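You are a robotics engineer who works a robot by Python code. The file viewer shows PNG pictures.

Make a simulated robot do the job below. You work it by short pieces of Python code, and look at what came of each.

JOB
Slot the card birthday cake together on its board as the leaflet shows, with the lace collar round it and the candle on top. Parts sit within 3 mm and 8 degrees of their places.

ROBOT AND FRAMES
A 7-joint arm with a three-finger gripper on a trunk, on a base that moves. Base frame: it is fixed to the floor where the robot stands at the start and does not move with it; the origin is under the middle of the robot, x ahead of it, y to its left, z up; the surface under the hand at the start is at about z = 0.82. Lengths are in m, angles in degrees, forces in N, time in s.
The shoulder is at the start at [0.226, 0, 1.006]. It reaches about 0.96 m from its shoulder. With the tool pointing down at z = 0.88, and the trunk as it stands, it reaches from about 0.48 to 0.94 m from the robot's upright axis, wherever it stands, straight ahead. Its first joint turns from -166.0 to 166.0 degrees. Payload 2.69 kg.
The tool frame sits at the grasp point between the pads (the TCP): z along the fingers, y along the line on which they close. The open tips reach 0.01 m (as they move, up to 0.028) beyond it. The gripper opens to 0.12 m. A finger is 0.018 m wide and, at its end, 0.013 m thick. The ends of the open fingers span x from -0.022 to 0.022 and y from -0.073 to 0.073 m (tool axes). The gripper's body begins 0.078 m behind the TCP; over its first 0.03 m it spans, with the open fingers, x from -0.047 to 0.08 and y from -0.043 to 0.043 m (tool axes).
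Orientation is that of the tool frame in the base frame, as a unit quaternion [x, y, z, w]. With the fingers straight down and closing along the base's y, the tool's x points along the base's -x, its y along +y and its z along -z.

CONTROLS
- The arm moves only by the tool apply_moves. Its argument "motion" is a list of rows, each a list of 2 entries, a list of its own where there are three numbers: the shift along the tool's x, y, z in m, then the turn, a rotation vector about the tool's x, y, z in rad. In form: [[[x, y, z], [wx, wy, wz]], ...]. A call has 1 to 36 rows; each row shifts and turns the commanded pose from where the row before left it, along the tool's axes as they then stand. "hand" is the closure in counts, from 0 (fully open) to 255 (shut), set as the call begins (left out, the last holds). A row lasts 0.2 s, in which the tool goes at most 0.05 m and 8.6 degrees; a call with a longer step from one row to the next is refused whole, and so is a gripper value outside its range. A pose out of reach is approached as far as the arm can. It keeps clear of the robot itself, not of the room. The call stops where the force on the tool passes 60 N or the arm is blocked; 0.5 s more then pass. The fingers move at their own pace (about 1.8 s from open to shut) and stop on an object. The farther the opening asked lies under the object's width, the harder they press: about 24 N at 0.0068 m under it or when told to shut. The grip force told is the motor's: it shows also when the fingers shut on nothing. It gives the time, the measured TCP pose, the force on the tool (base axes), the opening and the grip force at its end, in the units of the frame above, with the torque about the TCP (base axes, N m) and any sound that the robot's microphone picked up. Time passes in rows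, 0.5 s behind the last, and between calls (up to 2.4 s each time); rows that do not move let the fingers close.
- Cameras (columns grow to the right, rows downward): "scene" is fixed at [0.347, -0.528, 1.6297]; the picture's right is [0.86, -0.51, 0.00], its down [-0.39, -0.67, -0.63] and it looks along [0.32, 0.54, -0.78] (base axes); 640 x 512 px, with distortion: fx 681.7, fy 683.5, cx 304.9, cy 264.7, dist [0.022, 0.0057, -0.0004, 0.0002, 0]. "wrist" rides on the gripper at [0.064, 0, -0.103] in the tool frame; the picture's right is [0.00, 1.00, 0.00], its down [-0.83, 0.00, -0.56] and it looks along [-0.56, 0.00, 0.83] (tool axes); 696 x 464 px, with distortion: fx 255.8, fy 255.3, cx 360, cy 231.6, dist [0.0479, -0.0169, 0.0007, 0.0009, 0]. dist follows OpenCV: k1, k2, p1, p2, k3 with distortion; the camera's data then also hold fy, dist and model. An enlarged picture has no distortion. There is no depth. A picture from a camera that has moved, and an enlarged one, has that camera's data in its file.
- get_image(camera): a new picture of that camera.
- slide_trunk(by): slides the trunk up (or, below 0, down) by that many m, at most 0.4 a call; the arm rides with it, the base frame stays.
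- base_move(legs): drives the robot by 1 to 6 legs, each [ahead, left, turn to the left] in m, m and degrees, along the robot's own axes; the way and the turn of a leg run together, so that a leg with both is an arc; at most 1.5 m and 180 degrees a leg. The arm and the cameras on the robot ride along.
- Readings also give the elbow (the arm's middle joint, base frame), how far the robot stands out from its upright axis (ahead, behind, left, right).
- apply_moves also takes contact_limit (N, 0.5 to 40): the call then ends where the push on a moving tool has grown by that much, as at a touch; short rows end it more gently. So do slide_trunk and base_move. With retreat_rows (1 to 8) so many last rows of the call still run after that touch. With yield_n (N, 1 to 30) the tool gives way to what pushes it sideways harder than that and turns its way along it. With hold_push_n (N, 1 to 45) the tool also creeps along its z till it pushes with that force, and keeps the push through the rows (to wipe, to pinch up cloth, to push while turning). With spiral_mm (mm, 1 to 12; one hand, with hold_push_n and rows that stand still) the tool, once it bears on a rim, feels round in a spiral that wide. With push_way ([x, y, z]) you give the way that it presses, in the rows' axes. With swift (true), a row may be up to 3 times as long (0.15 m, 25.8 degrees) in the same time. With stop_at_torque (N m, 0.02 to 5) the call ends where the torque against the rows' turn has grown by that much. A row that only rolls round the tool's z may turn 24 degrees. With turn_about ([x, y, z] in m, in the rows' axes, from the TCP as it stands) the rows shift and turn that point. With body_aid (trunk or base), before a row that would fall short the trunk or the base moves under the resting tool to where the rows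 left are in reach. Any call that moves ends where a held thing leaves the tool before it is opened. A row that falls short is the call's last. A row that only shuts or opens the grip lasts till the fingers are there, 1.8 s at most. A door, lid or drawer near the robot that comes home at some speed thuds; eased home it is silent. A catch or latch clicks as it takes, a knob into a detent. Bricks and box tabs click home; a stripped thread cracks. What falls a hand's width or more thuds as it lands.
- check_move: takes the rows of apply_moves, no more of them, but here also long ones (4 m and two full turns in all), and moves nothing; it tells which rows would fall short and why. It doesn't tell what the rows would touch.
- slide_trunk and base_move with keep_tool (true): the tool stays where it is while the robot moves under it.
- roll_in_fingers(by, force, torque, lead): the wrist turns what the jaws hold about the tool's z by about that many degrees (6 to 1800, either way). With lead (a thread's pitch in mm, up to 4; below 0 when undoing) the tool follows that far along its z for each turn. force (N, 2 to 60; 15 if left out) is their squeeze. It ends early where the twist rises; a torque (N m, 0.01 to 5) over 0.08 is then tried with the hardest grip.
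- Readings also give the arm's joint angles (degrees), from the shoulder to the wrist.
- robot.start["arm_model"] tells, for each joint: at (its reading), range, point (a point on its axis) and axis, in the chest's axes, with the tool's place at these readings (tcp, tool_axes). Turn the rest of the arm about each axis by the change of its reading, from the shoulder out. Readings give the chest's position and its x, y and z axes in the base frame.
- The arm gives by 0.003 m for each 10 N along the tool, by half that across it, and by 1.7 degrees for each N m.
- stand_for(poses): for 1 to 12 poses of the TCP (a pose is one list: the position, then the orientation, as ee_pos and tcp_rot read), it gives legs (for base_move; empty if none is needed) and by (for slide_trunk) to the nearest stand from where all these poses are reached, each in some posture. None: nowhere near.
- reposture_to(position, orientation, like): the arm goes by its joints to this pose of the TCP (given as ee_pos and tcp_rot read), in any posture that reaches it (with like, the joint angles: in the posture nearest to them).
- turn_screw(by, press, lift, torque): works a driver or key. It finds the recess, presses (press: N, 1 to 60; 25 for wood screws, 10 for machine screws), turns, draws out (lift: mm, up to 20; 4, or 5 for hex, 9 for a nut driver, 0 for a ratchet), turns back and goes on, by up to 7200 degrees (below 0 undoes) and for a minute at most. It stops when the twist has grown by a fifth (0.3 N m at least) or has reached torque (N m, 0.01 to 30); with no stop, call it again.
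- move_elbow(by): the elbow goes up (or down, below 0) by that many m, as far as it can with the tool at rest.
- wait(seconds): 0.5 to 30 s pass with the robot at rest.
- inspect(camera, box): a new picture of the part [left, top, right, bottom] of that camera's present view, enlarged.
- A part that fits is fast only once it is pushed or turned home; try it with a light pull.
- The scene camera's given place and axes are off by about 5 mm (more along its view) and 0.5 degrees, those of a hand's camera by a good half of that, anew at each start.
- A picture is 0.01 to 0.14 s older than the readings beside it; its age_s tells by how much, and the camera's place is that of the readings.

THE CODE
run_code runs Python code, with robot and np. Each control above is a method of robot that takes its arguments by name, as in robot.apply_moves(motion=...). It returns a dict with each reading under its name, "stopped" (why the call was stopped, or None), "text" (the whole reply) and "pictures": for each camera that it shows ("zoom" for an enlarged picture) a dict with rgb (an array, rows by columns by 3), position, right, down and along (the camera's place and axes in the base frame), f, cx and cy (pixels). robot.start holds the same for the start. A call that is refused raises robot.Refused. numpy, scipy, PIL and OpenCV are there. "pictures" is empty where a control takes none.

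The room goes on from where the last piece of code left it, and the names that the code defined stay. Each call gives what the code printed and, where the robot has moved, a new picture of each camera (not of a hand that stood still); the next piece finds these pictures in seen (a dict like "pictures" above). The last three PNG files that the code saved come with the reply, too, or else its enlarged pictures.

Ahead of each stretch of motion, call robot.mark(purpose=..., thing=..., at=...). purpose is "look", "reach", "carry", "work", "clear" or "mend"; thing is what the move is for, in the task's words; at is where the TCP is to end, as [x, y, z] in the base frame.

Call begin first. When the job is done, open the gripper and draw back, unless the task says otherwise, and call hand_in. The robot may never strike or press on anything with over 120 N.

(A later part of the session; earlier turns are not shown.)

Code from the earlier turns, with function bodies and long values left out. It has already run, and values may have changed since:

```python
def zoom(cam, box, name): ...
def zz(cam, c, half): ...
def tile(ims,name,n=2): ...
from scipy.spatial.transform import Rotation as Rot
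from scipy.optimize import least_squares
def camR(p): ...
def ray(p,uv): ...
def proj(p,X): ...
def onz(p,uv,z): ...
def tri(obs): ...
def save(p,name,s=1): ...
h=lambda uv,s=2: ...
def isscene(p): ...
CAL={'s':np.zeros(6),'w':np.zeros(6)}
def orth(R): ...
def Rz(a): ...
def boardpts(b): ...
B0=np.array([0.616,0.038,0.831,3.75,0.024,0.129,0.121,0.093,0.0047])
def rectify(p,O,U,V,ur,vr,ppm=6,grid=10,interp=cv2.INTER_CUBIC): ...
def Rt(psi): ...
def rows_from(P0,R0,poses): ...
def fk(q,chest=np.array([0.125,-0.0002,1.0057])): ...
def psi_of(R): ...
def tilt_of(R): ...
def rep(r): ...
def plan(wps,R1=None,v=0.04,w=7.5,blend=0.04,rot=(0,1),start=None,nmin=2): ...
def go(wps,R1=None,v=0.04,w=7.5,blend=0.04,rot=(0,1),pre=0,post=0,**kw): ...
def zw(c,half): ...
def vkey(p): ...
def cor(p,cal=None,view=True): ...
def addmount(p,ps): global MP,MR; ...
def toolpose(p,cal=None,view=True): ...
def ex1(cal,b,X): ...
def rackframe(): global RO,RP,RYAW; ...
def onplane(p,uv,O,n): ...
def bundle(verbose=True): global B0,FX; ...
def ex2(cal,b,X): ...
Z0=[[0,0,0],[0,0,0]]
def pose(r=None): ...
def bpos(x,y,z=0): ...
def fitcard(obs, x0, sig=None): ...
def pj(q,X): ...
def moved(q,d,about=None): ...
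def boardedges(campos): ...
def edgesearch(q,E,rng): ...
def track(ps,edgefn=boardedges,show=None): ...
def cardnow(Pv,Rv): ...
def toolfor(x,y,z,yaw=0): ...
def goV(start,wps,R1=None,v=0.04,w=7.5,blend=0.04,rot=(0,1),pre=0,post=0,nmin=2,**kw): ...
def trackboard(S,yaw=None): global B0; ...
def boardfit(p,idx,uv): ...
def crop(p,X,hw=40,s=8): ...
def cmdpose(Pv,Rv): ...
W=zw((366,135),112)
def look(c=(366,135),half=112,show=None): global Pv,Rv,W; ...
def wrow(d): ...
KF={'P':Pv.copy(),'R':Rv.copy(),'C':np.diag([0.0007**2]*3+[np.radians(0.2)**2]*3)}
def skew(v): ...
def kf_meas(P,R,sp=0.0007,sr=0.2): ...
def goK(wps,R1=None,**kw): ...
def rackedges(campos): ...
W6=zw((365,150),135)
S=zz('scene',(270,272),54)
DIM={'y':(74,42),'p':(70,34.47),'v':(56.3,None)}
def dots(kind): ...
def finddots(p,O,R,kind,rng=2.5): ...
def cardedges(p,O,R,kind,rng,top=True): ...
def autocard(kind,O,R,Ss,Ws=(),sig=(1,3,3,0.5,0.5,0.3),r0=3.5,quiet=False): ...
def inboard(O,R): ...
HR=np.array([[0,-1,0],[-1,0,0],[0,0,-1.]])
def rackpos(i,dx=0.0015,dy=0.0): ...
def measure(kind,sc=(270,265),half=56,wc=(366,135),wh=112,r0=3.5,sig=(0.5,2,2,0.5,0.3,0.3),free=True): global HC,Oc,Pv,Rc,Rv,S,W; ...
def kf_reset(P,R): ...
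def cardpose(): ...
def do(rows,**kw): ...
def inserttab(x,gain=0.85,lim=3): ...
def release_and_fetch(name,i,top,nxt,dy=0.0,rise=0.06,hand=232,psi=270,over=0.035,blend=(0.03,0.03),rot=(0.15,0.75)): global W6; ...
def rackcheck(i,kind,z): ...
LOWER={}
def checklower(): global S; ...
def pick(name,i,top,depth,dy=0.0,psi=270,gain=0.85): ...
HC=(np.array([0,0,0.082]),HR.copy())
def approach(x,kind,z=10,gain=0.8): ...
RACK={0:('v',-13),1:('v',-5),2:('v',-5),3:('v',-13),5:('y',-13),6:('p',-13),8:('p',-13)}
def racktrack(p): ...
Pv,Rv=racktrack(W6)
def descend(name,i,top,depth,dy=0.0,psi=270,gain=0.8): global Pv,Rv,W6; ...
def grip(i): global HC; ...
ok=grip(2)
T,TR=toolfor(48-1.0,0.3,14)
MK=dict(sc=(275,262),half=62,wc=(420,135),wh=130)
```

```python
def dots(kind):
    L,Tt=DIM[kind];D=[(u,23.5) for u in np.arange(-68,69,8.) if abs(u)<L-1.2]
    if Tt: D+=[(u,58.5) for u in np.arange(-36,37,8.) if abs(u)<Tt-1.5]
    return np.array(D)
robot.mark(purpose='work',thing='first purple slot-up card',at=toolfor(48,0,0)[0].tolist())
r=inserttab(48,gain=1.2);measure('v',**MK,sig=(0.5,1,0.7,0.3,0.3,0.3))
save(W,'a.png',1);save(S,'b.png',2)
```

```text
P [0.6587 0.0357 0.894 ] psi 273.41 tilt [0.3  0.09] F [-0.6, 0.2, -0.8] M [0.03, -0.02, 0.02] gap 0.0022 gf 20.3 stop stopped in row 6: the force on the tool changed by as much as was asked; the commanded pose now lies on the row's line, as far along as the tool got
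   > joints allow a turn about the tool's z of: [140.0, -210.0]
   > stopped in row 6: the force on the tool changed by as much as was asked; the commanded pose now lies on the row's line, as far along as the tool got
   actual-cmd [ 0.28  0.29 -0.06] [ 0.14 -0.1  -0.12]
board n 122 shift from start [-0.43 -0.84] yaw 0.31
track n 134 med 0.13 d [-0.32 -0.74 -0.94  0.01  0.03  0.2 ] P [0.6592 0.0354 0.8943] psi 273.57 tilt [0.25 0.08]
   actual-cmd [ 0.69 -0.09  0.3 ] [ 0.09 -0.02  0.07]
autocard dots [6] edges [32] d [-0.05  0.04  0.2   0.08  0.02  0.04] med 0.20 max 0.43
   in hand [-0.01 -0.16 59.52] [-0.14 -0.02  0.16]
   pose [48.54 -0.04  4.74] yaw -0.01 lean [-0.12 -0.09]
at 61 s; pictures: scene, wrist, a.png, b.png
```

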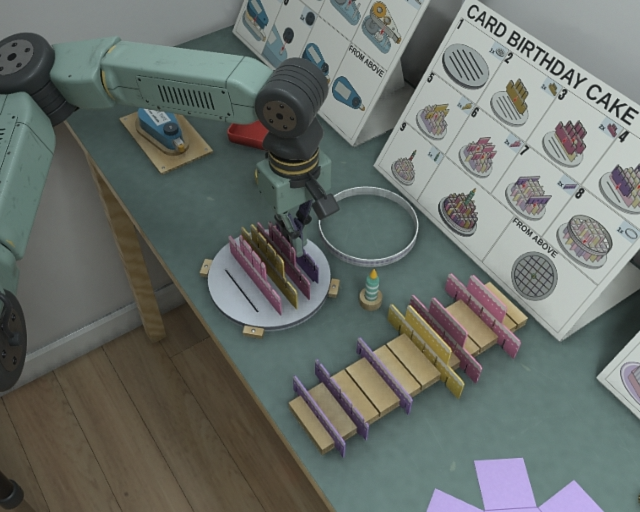

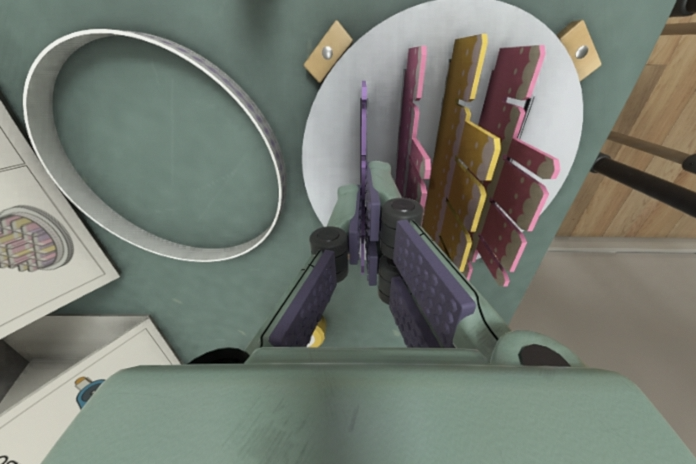

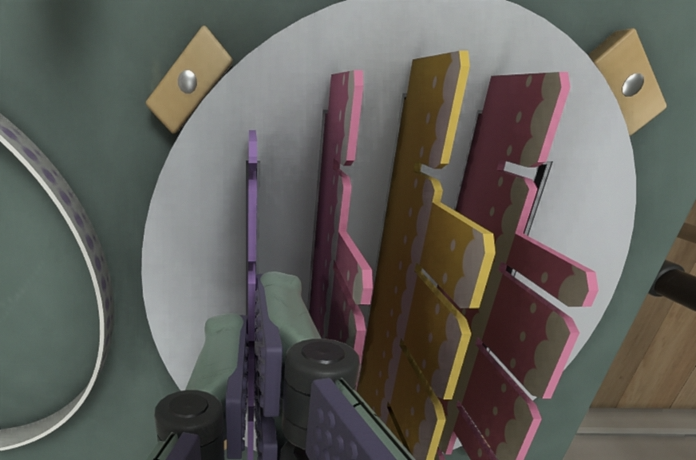

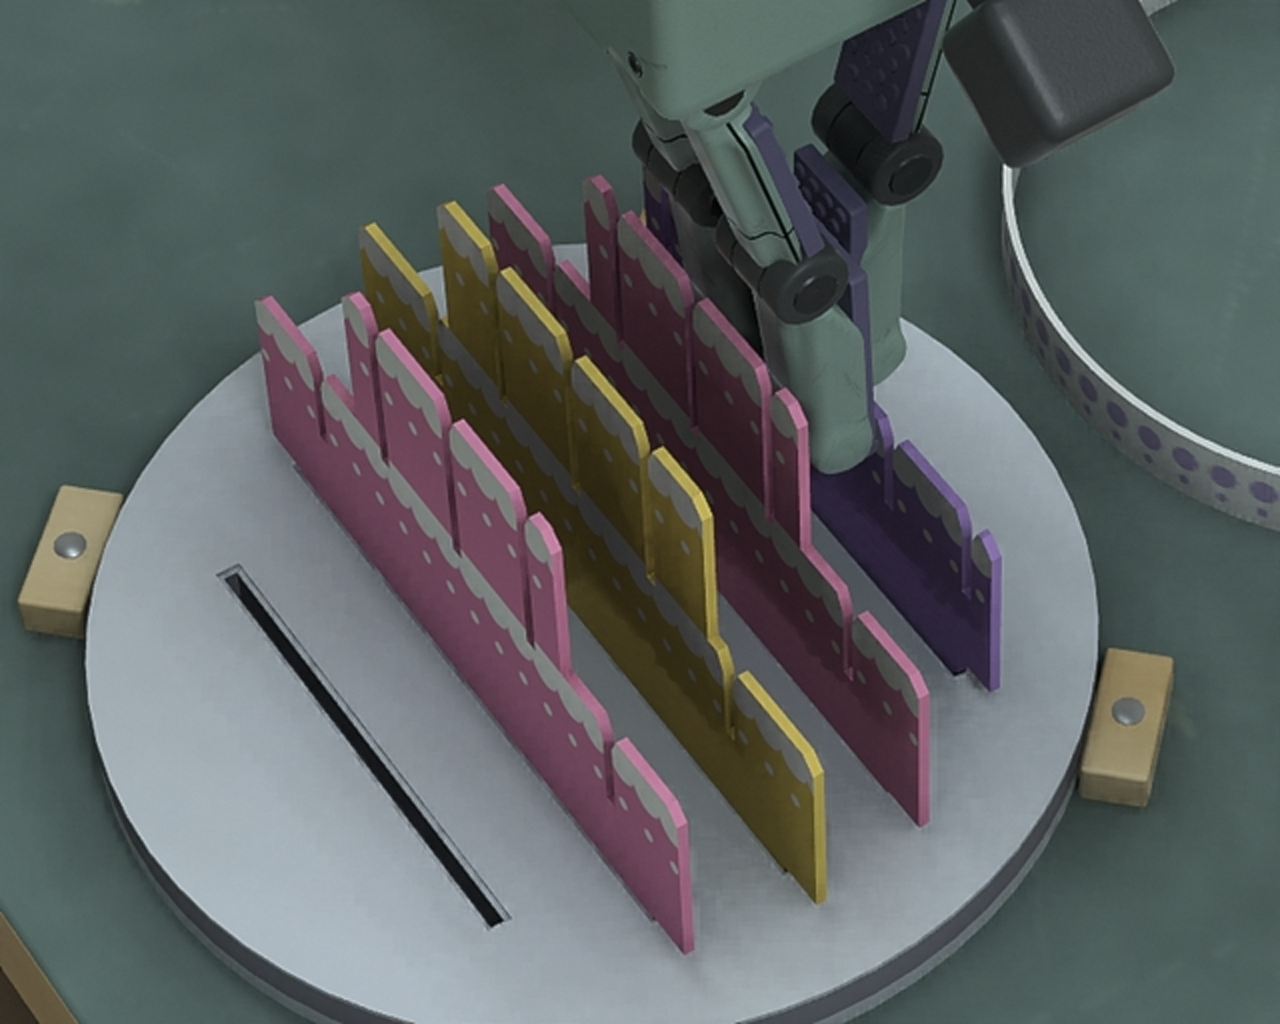

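```python
r=inserttab(48,gain=1.0,lim=4);measure('v',**MK,sig=(0.5,1,0.7,0.3,0.3,0.3))
save(S,'b.png',2)
```

```text
P [0.6581 0.036  0.8898] psi 273.35 tilt [ 0.06 -0.34] F [0.6, -0.2, 0.2] M [0.05, -0.02, 0.0] gap 0.0022 gf 20.5 stop stopped in row 4: the force on the tool changed by as much as was asked; the commanded pose now lies on the row's line, as far along as the tool got
   > joints allow a turn about the tool's z of: [140.0, -210.0]
   > stopped in row 4: the force on the tool changed by as much as was asked; the commanded pose now lies on the row's line, as far along as the tool got
   actual-cmd [-0.28  0.46  0.05] [-0.25  0.07 -0.17]
board n 122 shift from start [-0.43 -0.84] yaw 0.31
track n 125 med 0.14 d [-0.84 -1.53  0.05 -0.03  0.03  0.06] P [0.6584 0.0359 0.8898] psi 273.57 tilt [ 0.03 -0.33]
   actual-cmd [0.18 0.23 0.  ] [-0.17  0.08  0.1 ]
autocard dots [5] edges [32] d [ 0.07 -0.09  0.15  0.03  0.06 -0.15] med 0.28 max 0.64
   in hand [ 0.08 -0.23 59.37] [-0.19 -0.06  0.31]
   pose [47.6   0.03  0.38] yaw -0.16 lean [0.19 0.27]
at 62 s; pictures: scene, wrist, b.png
```

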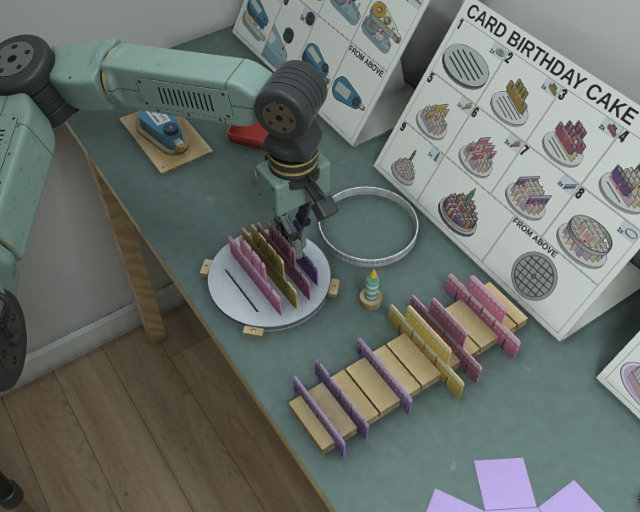

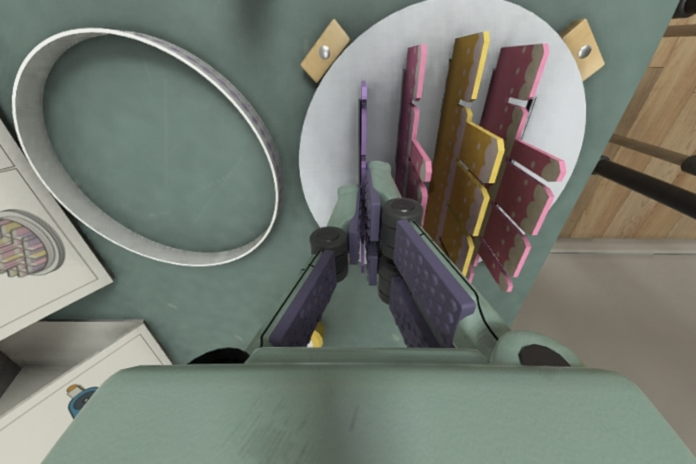

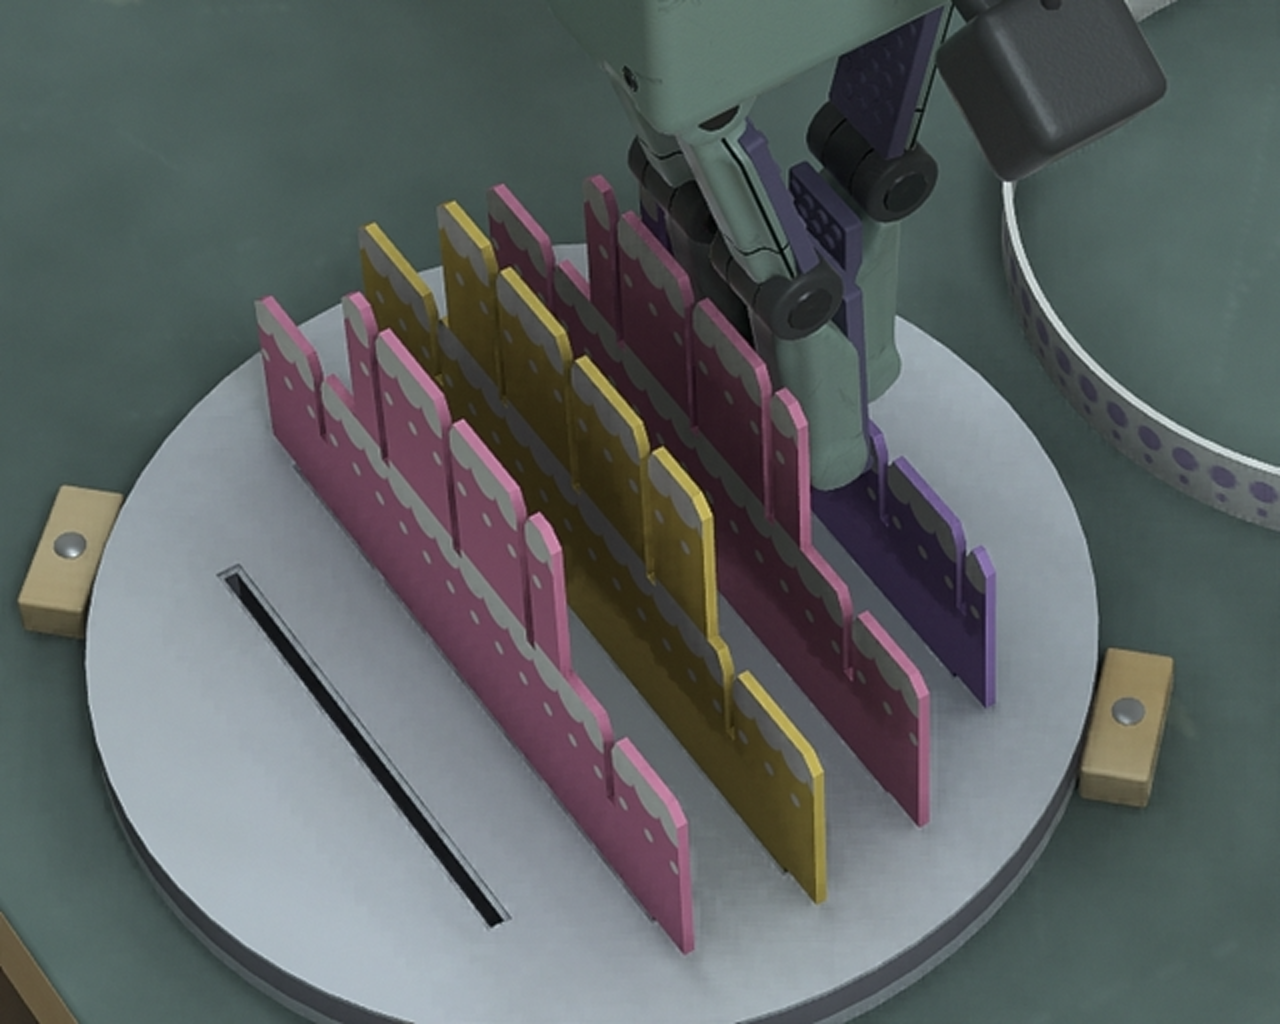

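```python
def release_and_fetch(name,i,top,nxt,out=(0,0),dy=0.0,rise=0.085,hand=240,psi=270,over=0.06,blend=(0.025,0.04),rot=(0.25,0.8)):
    global W6,Pv,Rv
    kf_reset(Pv,Rv)
    robot.mark(purpose='clear',thing=name,at=(Pv+[0,0,rise]).tolist())
    do([Z0],hand=hand)
    g=rackpos(i,dy=dy)+[0,0,top+0.027+0.008]
    robot.mark(purpose='reach',thing=nxt,at=g.tolist())
    o=Rz(B0[3])@[out[0],out[1],0]
    P,R=KF['P'],KF['R']
    ps=[(P+o*0.0002+[0,0,0.003],R),(P+o*0.0005+[0,0,0.009],R)]
    _,ps2=plan([P+o*0.003+[0,0,rise],g+[0,0,over],g],Rt(psi+RYAW),blend=list(blend),rot=rot,start=ps[-1])
    do(rows_from(P,R,ps+ps2))
    W6=zw((365,150),135);Pv,Rv=racktrack(W6);print('target',g)
LOWER[48]='v'
release_and_fetch('first purple slot-up card',1,0.035,'second purple slot-up card',out=(1,0))
checklower();save(S,'b.png');save(W6,'a.png')
```

```text
P [0.6579 0.0363 0.8895] psi 273.41 tilt [-0.02 -0.27] F [-0.4, 0.2, 0.1] M [-0.01, 0.0, 0.03] gap 0.0064 gf 0.1 stop None
   > mean force: [-0.12, 0.33, 0.33]
   > joints allow a turn about the tool's z of: [140.0, -210.0]
P [ 0.5853 -0.1979  0.9057] psi 272.94 tilt [0.04 0.25] F [-0.5, 1.0, 0.4] M [0.0, 0.01, -0.01] gap 0.0064 gf 0.1 stop None
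   > joints allow a turn about the tool's z of: [170.0, -180.0]
   actual-cmd [-2.48  0.47  0.49] [ 0.25 -0.04 -0.19]
racktrack n 126 med 0.06 d [-1.33  0.16  0.54  0.18 -0.06 -0.03] P [ 0.5852 -0.1993  0.906 ] psi 272.99 tilt [0.12 0.32]
target [ 0.5878 -0.1984  0.9052]
board n 88 shift from start [-0.39 -0.79] yaw 0.31
0 autocard dots [28] edges [] d [-0.15  0.49  0.04  0.05 -0.    0.11] med 0.12 max 0.54
   pose [-0.15  0.49  0.04] yaw 0.11 lean [-0.   -0.05]
24 autocard dots [] edges [] d [0. 0. 0. 0. 0. 0.] nothing
   pose [24. -0.  0.] yaw -0.00 lean [0. 0.]
-24 autocard dots [25] edges [] d [-0.31  0.13  0.01  0.03 -0.02 -0.05] med 0.08 max 0.26
   pose [-24.31   0.13   0.01] yaw -0.05 lean [-0.02 -0.03]
48 autocard dots [10] edges [] d [-0.03  0.2   0.01  0.01 -0.43 -0.  ] med 0.15 max 0.28
   pose [47.97  0.2   0.01] yaw -0.00 lean [-0.43 -0.01]
at 66 s; pictures: scene, wrist, b.png, a.png
```

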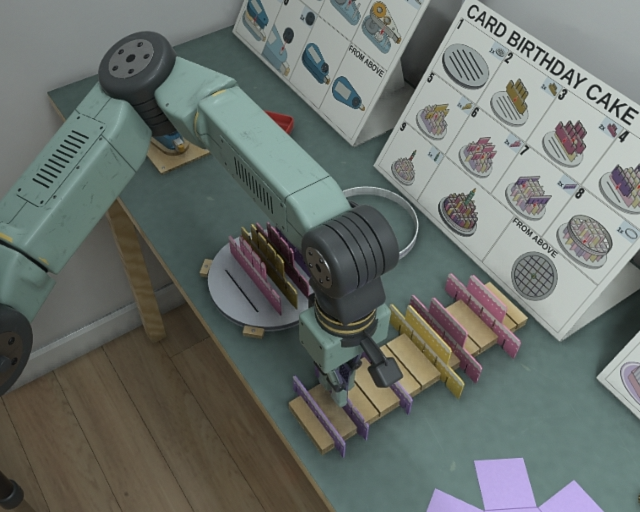

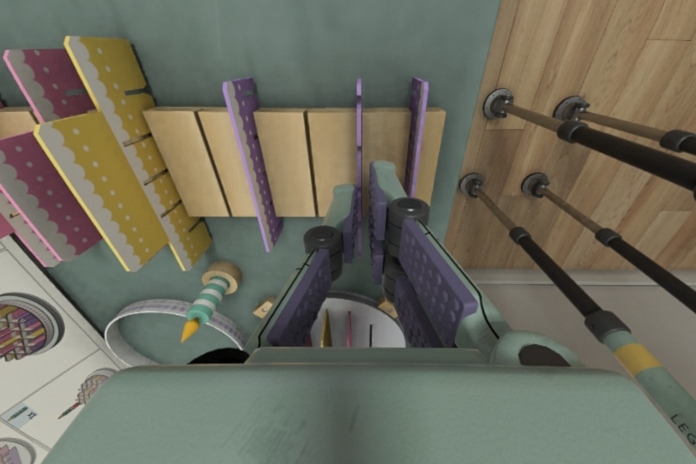

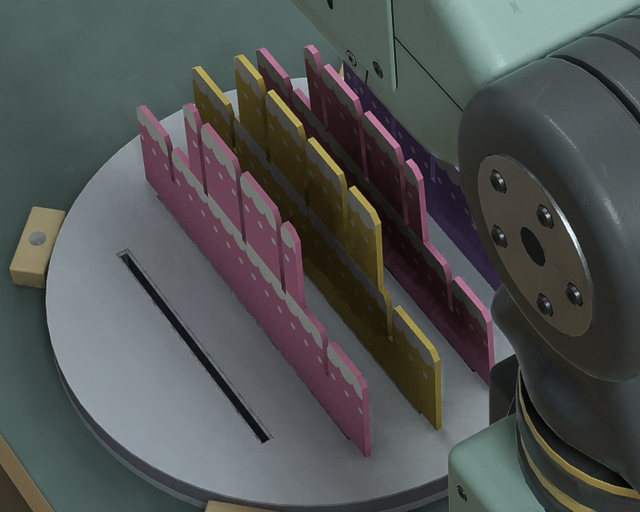

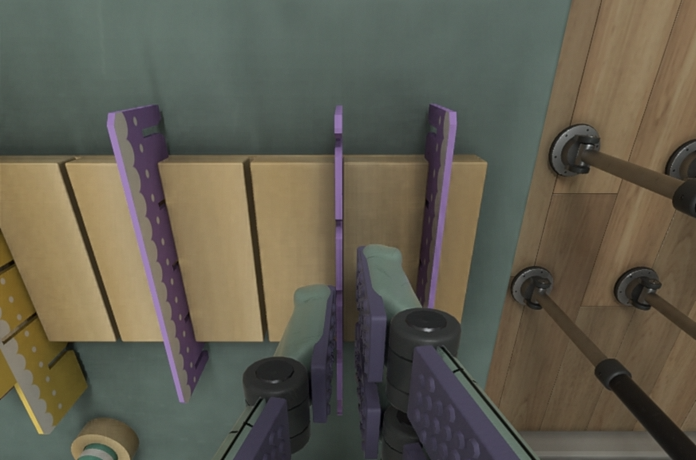

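```python
LP={}
def checklower(Ws=()):
    global S
    S=zz('scene',(270,270),58);trackboard(S)
    for x,k in sorted(LOWER.items()):
        c=[]
        for a in (0,-1.5,1.5,-3,3,-4.5,4.5):
            R=Rz(B0[3])@Rot.from_euler('y',a,degrees=True).as_matrix();c.append((len(finddots(S,bpos(x/1000,0),R,k,1.8)),-abs(a),a))
        R=Rz(B0[3])@Rot.from_euler('y',max(c)[2],degrees=True).as_matrix()
        print(x,end=' ');O,R=autocard(k,bpos(x/1000,0),R,[S],Ws,sig=(0.4,0.4,0.1,0.05,3,0.3),r0=2.2);inboard(O,R);LP[x]=(O,R)
checklower()
def descend(name,i,top,depth,dy=0.0,psi=270,gain=0.8,**kw):
    global W6,Pv,Rv
    g=rackpos(i,0.0014,dy)+[0,0,top+0.027-depth]
    robot.mark(purpose='reach',thing=name,at=g.tolist())
    P0=Pv*gain+(1-gain)*np.r_[g[:2],Pv[2]]
    kf_reset(P0,orth(Rv*0.6+Rt(psi+RYAW)*0.4))
    goK([np.r_[g[:2],P0[2]-0.004],g],Rt(psi+RYAW),v=0.008,blend=0.003,rot=(0,0.5),**kw)
    W6=zw((365,150),135);Pv,Rv=racktrack(W6);print('off',((Pv-g)*1000).round(2));return (Pv-g)*1000
```

```text
board n 87 shift from start [-0.39 -0.79] yaw 0.31
-24 autocard dots [25] edges [] d [-0.31  0.13  0.01  0.03 -0.02 -0.05] med 0.07 max 0.28
   pose [-24.31   0.13   0.01] yaw -0.05 lean [-0.02 -0.03]
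0 autocard dots [28] edges [] d [-0.15  0.49  0.04  0.05 -0.    0.11] med 0.11 max 0.54
   pose [-0.15  0.49  0.04] yaw 0.11 lean [-0.   -0.05]
24 autocard dots [14] edges [] d [-0.35 -0.16 -0.    0.01  0.52 -0.06] med 0.15 max 0.34
   pose [23.65 -0.16 -0.02] yaw -0.06 lean [-2.48 -0.01]
48 autocard dots [10] edges [] d [-0.03  0.19  0.01  0.01 -0.43 -0.  ] med 0.15 max 0.25
   pose [47.97  0.19  0.01] yaw -0.00 lean [-0.43 -0.01]
at 66 s; pictures: 168_zoom.png
```

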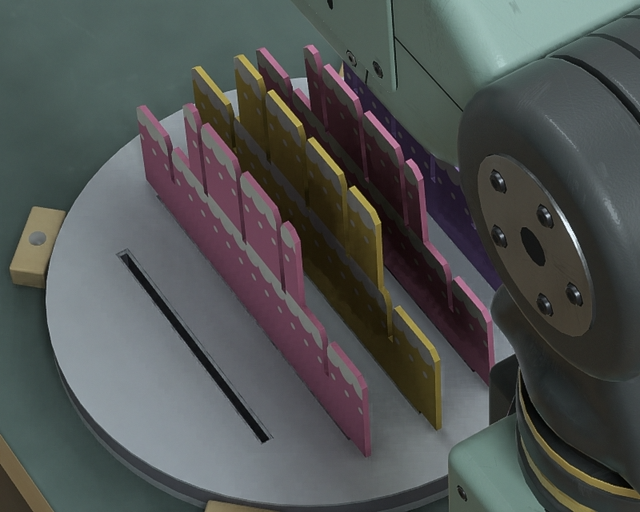

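```python
e=descend('second purple slot-up card',1,0.035,0.008,hand=230)
MK=dict(sc=(265,270),half=62,wc=(315,135),wh=130)
SG=(0.5,1,0.7,0.3,0.3,0.3)
if abs(e[0])<1.5 and abs(e[2])<1.6 and grip(1):
    T,TR=toolfor(-48-1.3,0.3,14)
    robot.mark(purpose='carry',thing='second purple slot-up card',at=T.tolist())
    P=KF['P']
    r=goK([P+[0,0,0.08],[T[0]-0.006,T[1],P[2]+0.085],T],TR,v=0.028,blend=[0.025,0.045],rot=(0.3,0.8))
    measure('v',**MK,sig=SG);save(W,'a.png',1);save(S,'b.png',1)
```

```text
P [ 0.5884 -0.1975  0.8889] psi 273.17 tilt [-0.06  0.09] F [-0.3, -0.1, -0.1] M [0.01, -0.04, -0.02] gap 0.0119 gf 0.0 stop None
   > joints allow a turn about the tool's z of: [170.0, -180.0]
   actual-cmd [ 0.63  0.94 -0.31] [0.09 0.06 0.04]
racktrack n 124 med 0.08 d [-0.45 -1.23  0.21  0.04 -0.17  0.03] P [ 0.5883 -0.1984  0.8888] psi 273.26 tilt [0.02 0.06]
off [ 0.56 -0.01 -0.32]
in hand [ 0.0135 -0.2    58.6762]
P [ 0.5883 -0.1975  0.8888] psi 273.17 tilt [-0.06  0.09] F [-0.1, 1.1, -0.5] M [-0.03, 0.03, -0.05] gap 0.0018 gf 20.1 stop None
   > mean force: [-0.35, -0.04, 0.1]
   > joints allow a turn about the tool's z of: [170.0, -180.0]
P [0.5617 0.03   0.9018] psi 273.70 tilt [-0.03 -0.16] F [-0.5, 0.0, -0.1] M [-0.02, -0.02, 0.02] gap 0.0018 gf 20.1 stop None
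   > joints allow a turn about the tool's z of: [150.0, -80.0]
   actual-cmd [-0.12  0.04 -0.95] [-0.21  0.02  0.17]
board n 143 shift from start [-0.46 -0.83] yaw 0.31
track n 129 med 0.11 d [-0.97 -0.03 -0.77 -0.02 -0.03  0.05] P [0.5627 0.0301 0.9023] psi 273.83 tilt [ 0.02 -0.17]
   actual-cmd [1.06 0.07 0.02] [-0.14 -0.03  0.25]
autocard dots [5] edges [33] d [-0.01 -0.35  0.07  0.08  0.02 -0.03] med 0.13 max 0.51
   in hand [ 0.37 -0.19 58.61] [-0.02 -0.02  0.14]
   pose [-48.32  -0.24  13.59] yaw 0.27 lean [0.02 0.15]
at 72 s; pictures: scene, wrist, a.png, b.png
```

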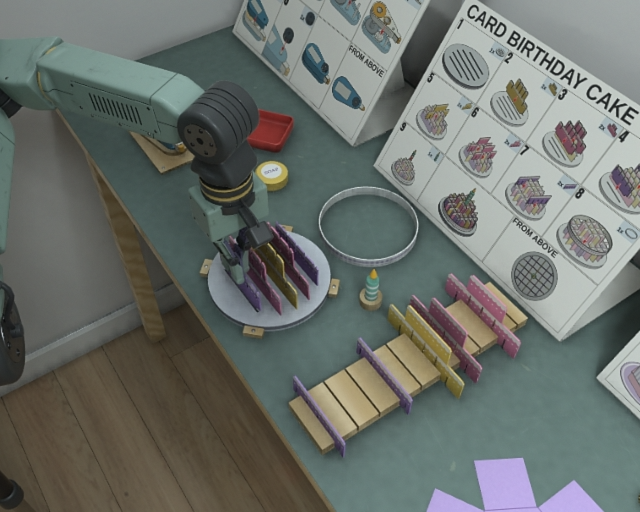

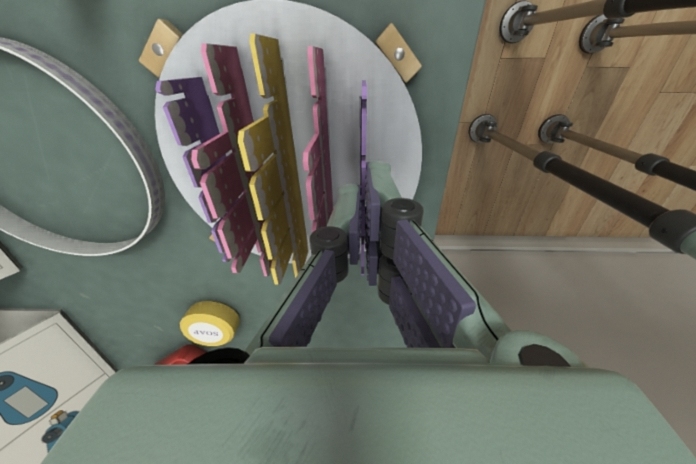

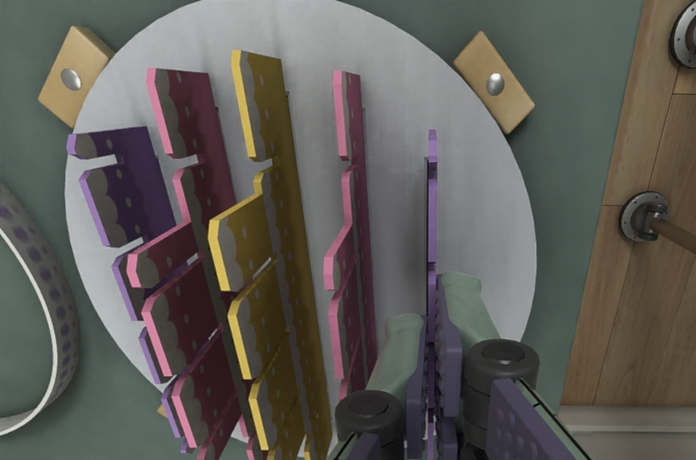

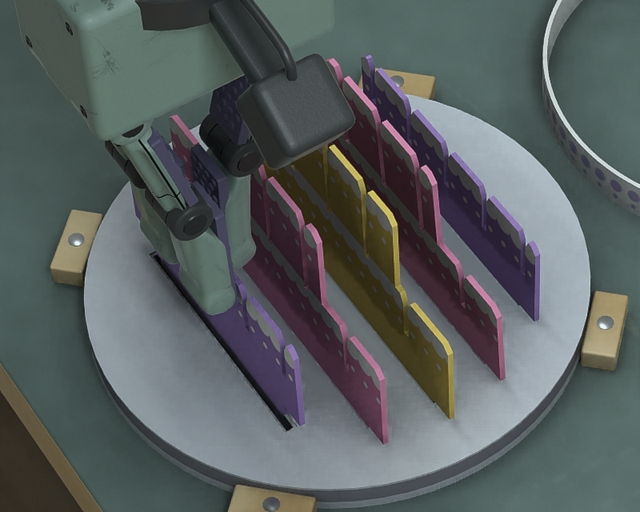

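```python
robot.mark(purpose='work',thing='second purple slot-up card',at=toolfor(-48,0,0)[0].tolist())
r=inserttab(-48,gain=1.0);measure('v',**MK,sig=SG)
o,yaw,lean=cardpose()
if 1.5<o[2]<6.5 and abs(o[0]+48)<1.5 and abs(o[1])<1.5:
    r=inserttab(-48,gain=1.0,lim=4);measure('v',**MK,sig=SG)
save(S,'b.png',2)
```

```text
P [0.564  0.031  0.8953] psi 273.29 tilt [ 0.   -0.16] F [-0.3, -0.2, 0.2] M [0.0, 0.04, 0.0] gap 0.0018 gf 20.1 stop stopped in row 6: the force on the tool changed by as much as was asked; the commanded pose now lies on the row's line, as far along as the tool got
   > joints allow a turn about the tool's z of: [150.0, -90.0]
   > stopped in row 6: the force on the tool changed by as much as was asked; the commanded pose now lies on the row's line, as far along as the tool got
   actual-cmd [ 1.76  0.92 -0.01] [-0.26  0.   -0.03]
board n 148 shift from start [-0.31 -0.79] yaw 0.31
track n 130 med 0.15 d [ 0.15  0.84 -0.19 -0.02 -0.12  0.03] P [0.5638 0.031  0.8956] psi 273.28 tilt [ 0.07 -0.22]
   actual-cmd [1.06 0.61 0.35] [-0.24 -0.06 -0.02]
autocard dots [5] edges [31] d [-0.    0.04  0.22  0.03  0.02 -0.02] med 0.14 max 0.35
   in hand [ 0.33 -0.19 58.38] [-0.05 -0.05  0.16]
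   pose [-47.25   0.58   7.15] yaw -0.29 lean [-0.01  0.18]
at 73 s; pictures: scene, wrist, b.png
```

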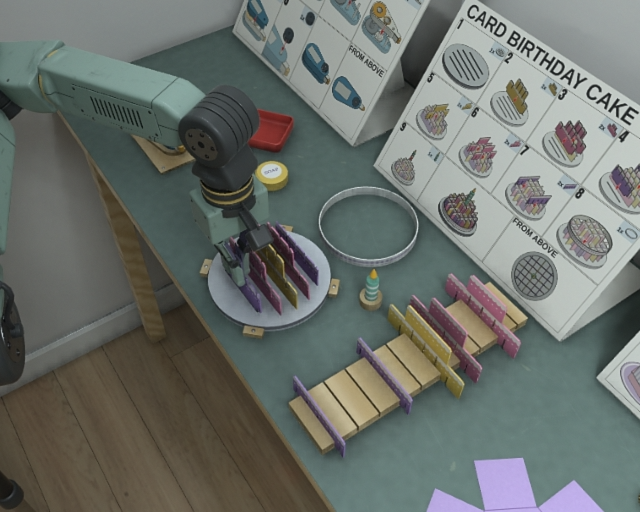

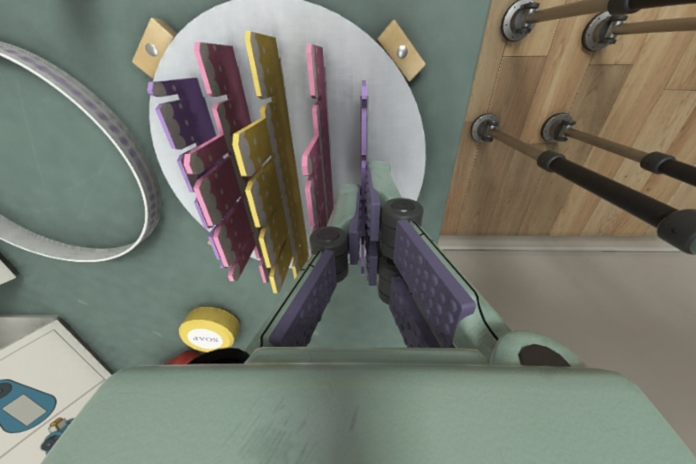

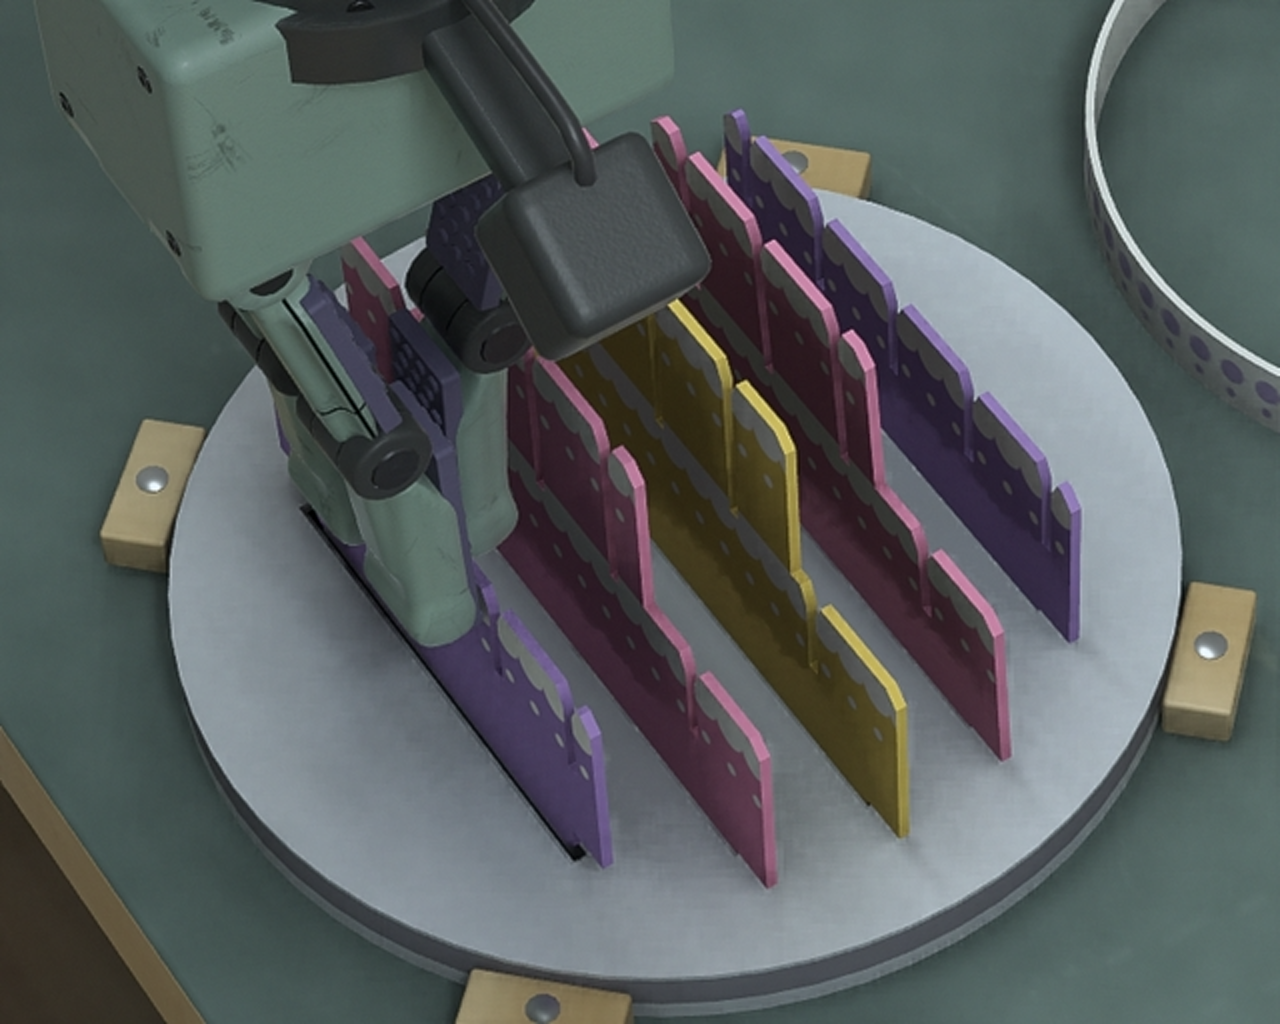

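```python
r=inserttab(-48,gain=0.75,lim=3.5);measure('v',**MK,sig=SG)
o,yaw,lean=cardpose()
if 1.5<o[2]<7.6 and abs(o[0]+48)<1.5 and abs(o[1])<1.5:
    r=inserttab(-48,gain=0.8,lim=4);measure('v',**MK,sig=SG)
save(S,'b.png',2)
```

```text
P [0.5629 0.0302 0.8891] psi 273.71 tilt [0.18 0.3 ] F [0.4, 0.4, 1.1] M [0.0, 0.02, 0.0] gap 0.0018 gf 20.2 stop stopped in row 5: the force on the tool changed by as much as was asked; the commanded pose now lies on the row's line, as far along as the tool got
   > joints allow a turn about the tool's z of: [150.0, -100.0]
   > stopped in row 5: the force on the tool changed by as much as was asked; the commanded pose now lies on the row's line, as far along as the tool got
   actual-cmd [0.26 0.24 0.04] [ 0.15 -0.18  0.13]
board n 147 shift from start [ 0.02 -0.77] yaw 0.31
track n 121 med 0.12 d [-0.55 -1.19 -1.18 -0.14 -0.06  0.12] P [0.5635 0.0301 0.8884] psi 273.78 tilt [0.33 0.17]
   actual-cmd [ 0.88  0.12 -0.65] [-0.01 -0.27  0.17]
autocard dots [5] edges [32] d [-0.06 -0.2   0.37  0.04  0.02  0.03] med 0.16 max 6.06
   in hand [ 0.53 -0.13 58.01] [-0.07 -0.09  0.13]
   pose [-47.69  -0.07   0.37] yaw 0.23 lean [-0.27 -0.24]
at 75 s; pictures: scene, wrist, b.png
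```

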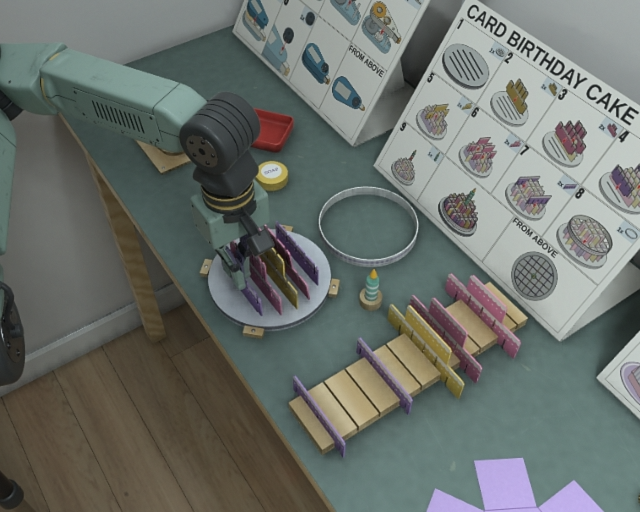

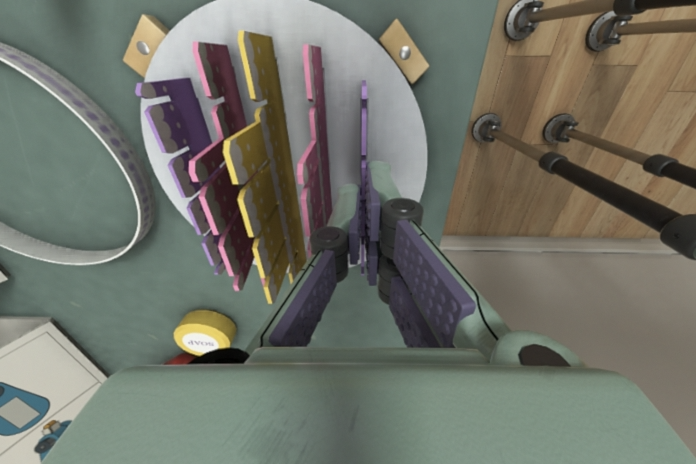

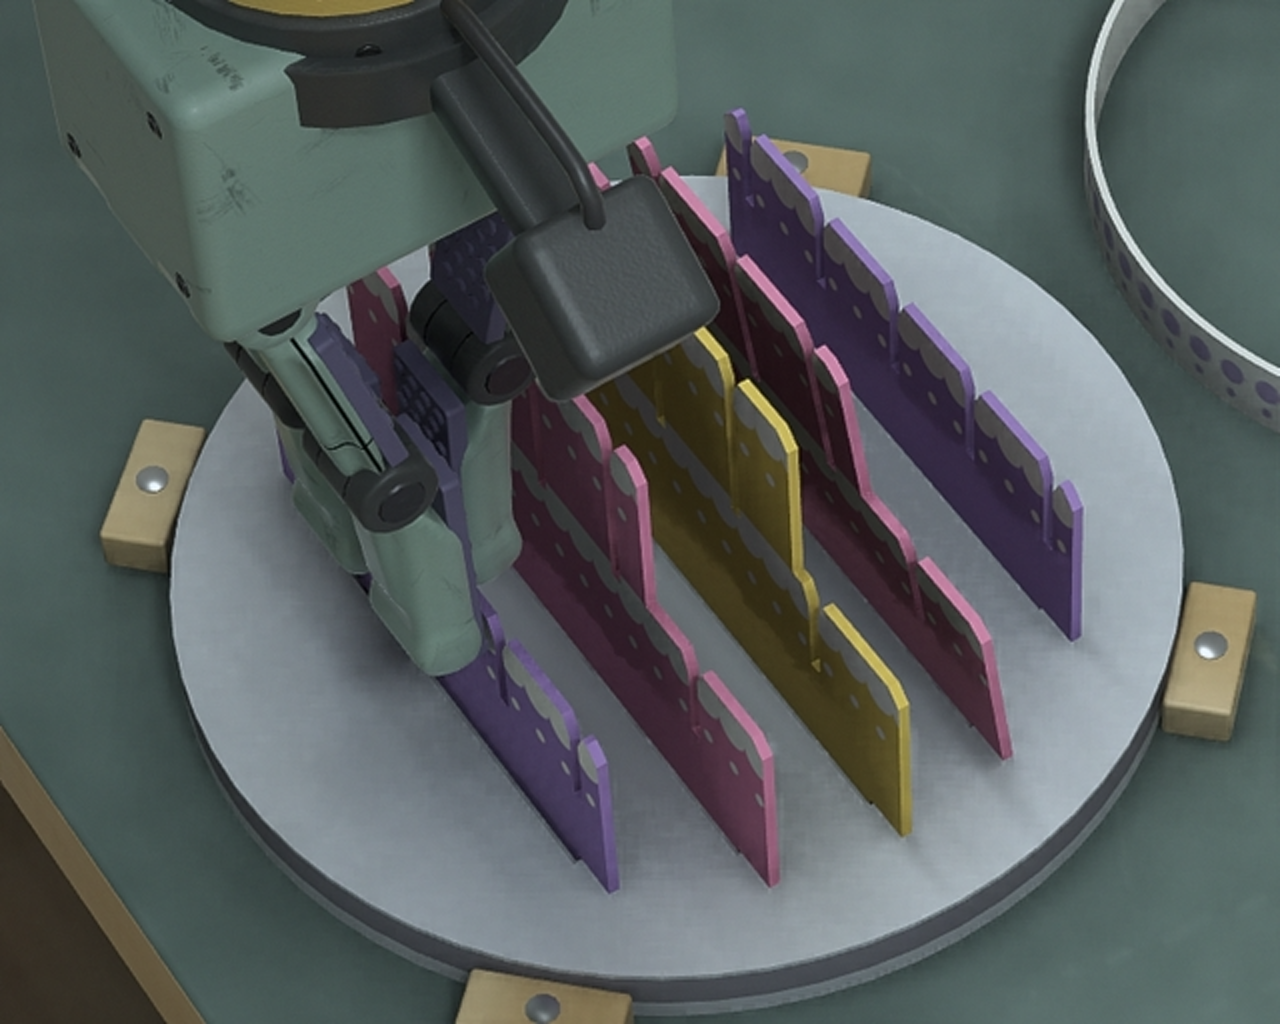

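```python
def checklower(Ws=(),only=None,sc=(270,270),half=58):
    global S
    S=zz('scene',sc,half);trackboard(S)
    for x,k in sorted(LOWER.items()):
        if only and x not in only: continue
        c=[]
        for a in np.arange(-7,7.1,1.0):
            R=Rz(B0[3])@Rot.from_euler('y',a,degrees=True).as_matrix();d=finddots(S,bpos(x/1000,0),R,k,1.8);c.append((len(d)+0.3*sum(len(cardedges(w,bpos(x/1000,0),R,k,2)) for w in Ws),-abs(a),a))
        R=Rz(B0[3])@Rot.from_euler('y',max(c)[2],degrees=True).as_matrix()
        print(x,end=' ');O,R=autocard(k,bpos(x/1000,0),R,[S],Ws,sig=(0.4,0.4,0.1,0.05,3,0.3),r0=2.2);inboard(O,R);LP[x]=(O,R)
LOWER[-48]='v'
kf_reset(Pv,Rv)
robot.mark(purpose='clear',thing='second purple slot-up card',at=(Pv+[0,0,0.06]).tolist())
do([Z0],hand=240)
checklower(only=(-24,0,24,48))
O,R=LP[24];top=Rz(B0[3]).T@(O+R@[0,0,0.075]-B0[:3]);print(top)
save(S,'a.png')
```

```text
P [0.5634 0.0302 0.889 ] psi 273.72 tilt [-0.07  0.38] F [0.5, -0.3, -0.1] M [0.03, 0.0, -0.01] gap 0.0072 gf 0.0 stop None
   > mean force: [-0.1, -0.11, 0.27]
   > joints allow a turn about the tool's z of: [150.0, -100.0]
board n 147 shift from start [ 0.03 -0.75] yaw 0.31
-24 autocard dots [14] edges [] d [ 0.22  0.09  0.02  0.02 -0.29  0.03] med 0.09 max 0.29
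   pose [-23.78   0.09   0.  ] yaw 0.03 lean [ 3.7  -0.02]
0 autocard dots [12] edges [] d [-0.08  0.36  0.02 -0.   -0.02  0.13] med 0.13 max 0.34
   pose [-0.08  0.36  0.02] yaw 0.13 lean [-0.02  0.  ]
24 autocard dots [10] edges [] d [-0.34 -0.14 -0.01  0.    0.05 -0.07] med 0.12 max 0.28
   pose [23.66 -0.14 -0.05] yaw -0.07 lean [-6.93 -0.  ]
48 autocard dots [14] edges [] d [-0.03  0.19  0.02  0.03 -0.3   0.08] med 0.12 max 0.45
   pose [47.97  0.19  0.02] yaw 0.08 lean [-0.3  -0.03]
[ 0.0146 -0.0001  0.0744]
at 76 s; pictures: scene, wrist, a.png
```

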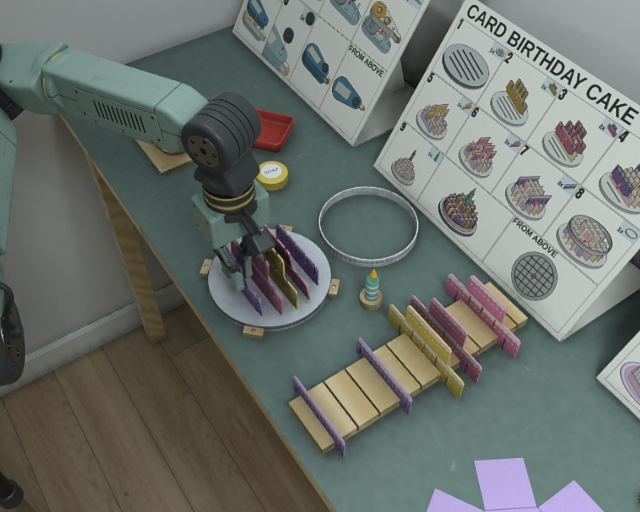

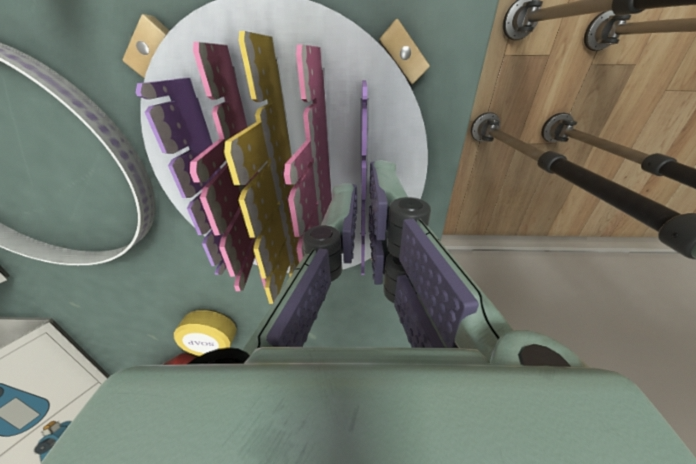

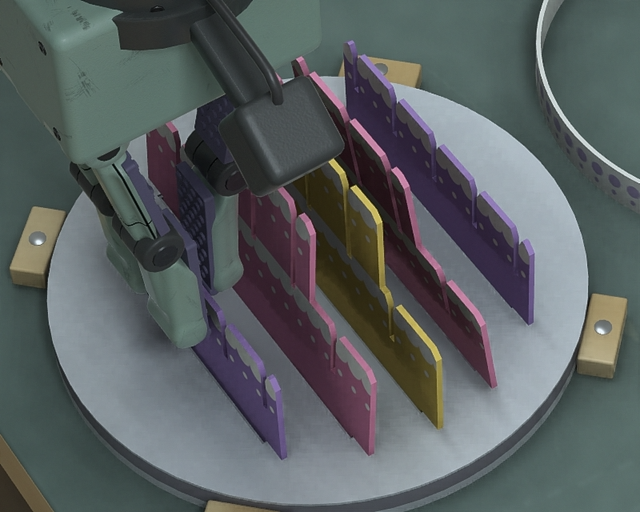

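```python
def topx(x):
    O,R=LP[x];return (Rz(B0[3]).T@(O+R@[0,0,0.075]-B0[:3]))[0]
RB=Rz(B0[3]);TR=Rt(270+B0[3])
g=bpos(topx(-24)-0.0092,0,0.075+0.028+0.004)
robot.mark(purpose='mend',thing='near pink slot-up card',at=g.tolist())
P,R=KF['P'],KF['R']
ps=[(P+[0,0,0.003],R),(P+[0,0,0.010],R)]
_,ps2=plan([P+[0,0,0.062],g+[0,0,0.012],g],TR,v=0.015,blend=0.009,start=ps[-1])
r=do(rows_from(P,R,ps+ps2))
W=zw((345,135),125);Pv,Rv=track(W);print('off',RB.T@(Pv-g)*1000)
checklower(Ws=[W])
save(S,'a.png');save(W,'b.png')
```

```text
P [0.5826 0.0304 0.937 ] psi 273.25 tilt [-0.24 -0.08] F [-1.0, -1.4, 1.1] M [0.02, 0.03, 0.02] gap 0.0072 gf 0.0 stop None
   > joints allow a turn about the tool's z of: [150.0, -70.0]
track n 171 med 0.12 d [ 0.08  0.31 -0.3  -0.05 -0.02  0.14] P [0.5829 0.0302 0.9376] psi 273.31 tilt [-0.31 -0.11]
off [-0.6839 -0.8021  0.4921]
board n 153 shift from start [ 0.03 -0.75] yaw 0.31
-48 autocard dots [14] edges [45] d [ 0.36  0.16 -0.07  0.02 -0.84  0.19] med 0.13 max 1.38
   pose [-47.64   0.16  -0.08] yaw 0.19 lean [ 0.16 -0.02]
-24 autocard dots [14] edges [49] d [ 0.27  0.23 -0.12  0.02 -0.27  0.11] med 0.10 max 0.37
   pose [-23.74   0.23  -0.14] yaw 0.11 lean [ 3.72 -0.02]
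0 autocard dots [14] edges [71] d [-0.25  0.36  0.03 -0.    0.16  0.32] med 0.22 max 0.53
   pose [-0.25  0.36  0.03] yaw 0.32 lean [0.16 0.  ]
24 autocard dots [14] edges [55] d [-0.48  0.01 -0.11  0.01  0.23  0.13] med 0.27 max 0.61
   pose [23.54  0.01 -0.17] yaw 0.13 lean [-6.76 -0.01]
48 autocard dots [14] edges [53] d [ 0.03  0.25 -0.03  0.01 -0.36  0.14] med 0.14 max 2.66
   pose [48.03  0.25 -0.03] yaw 0.14 lean [-0.36 -0.01]
at 78 s; pictures: scene, wrist, a.png, b.png
```

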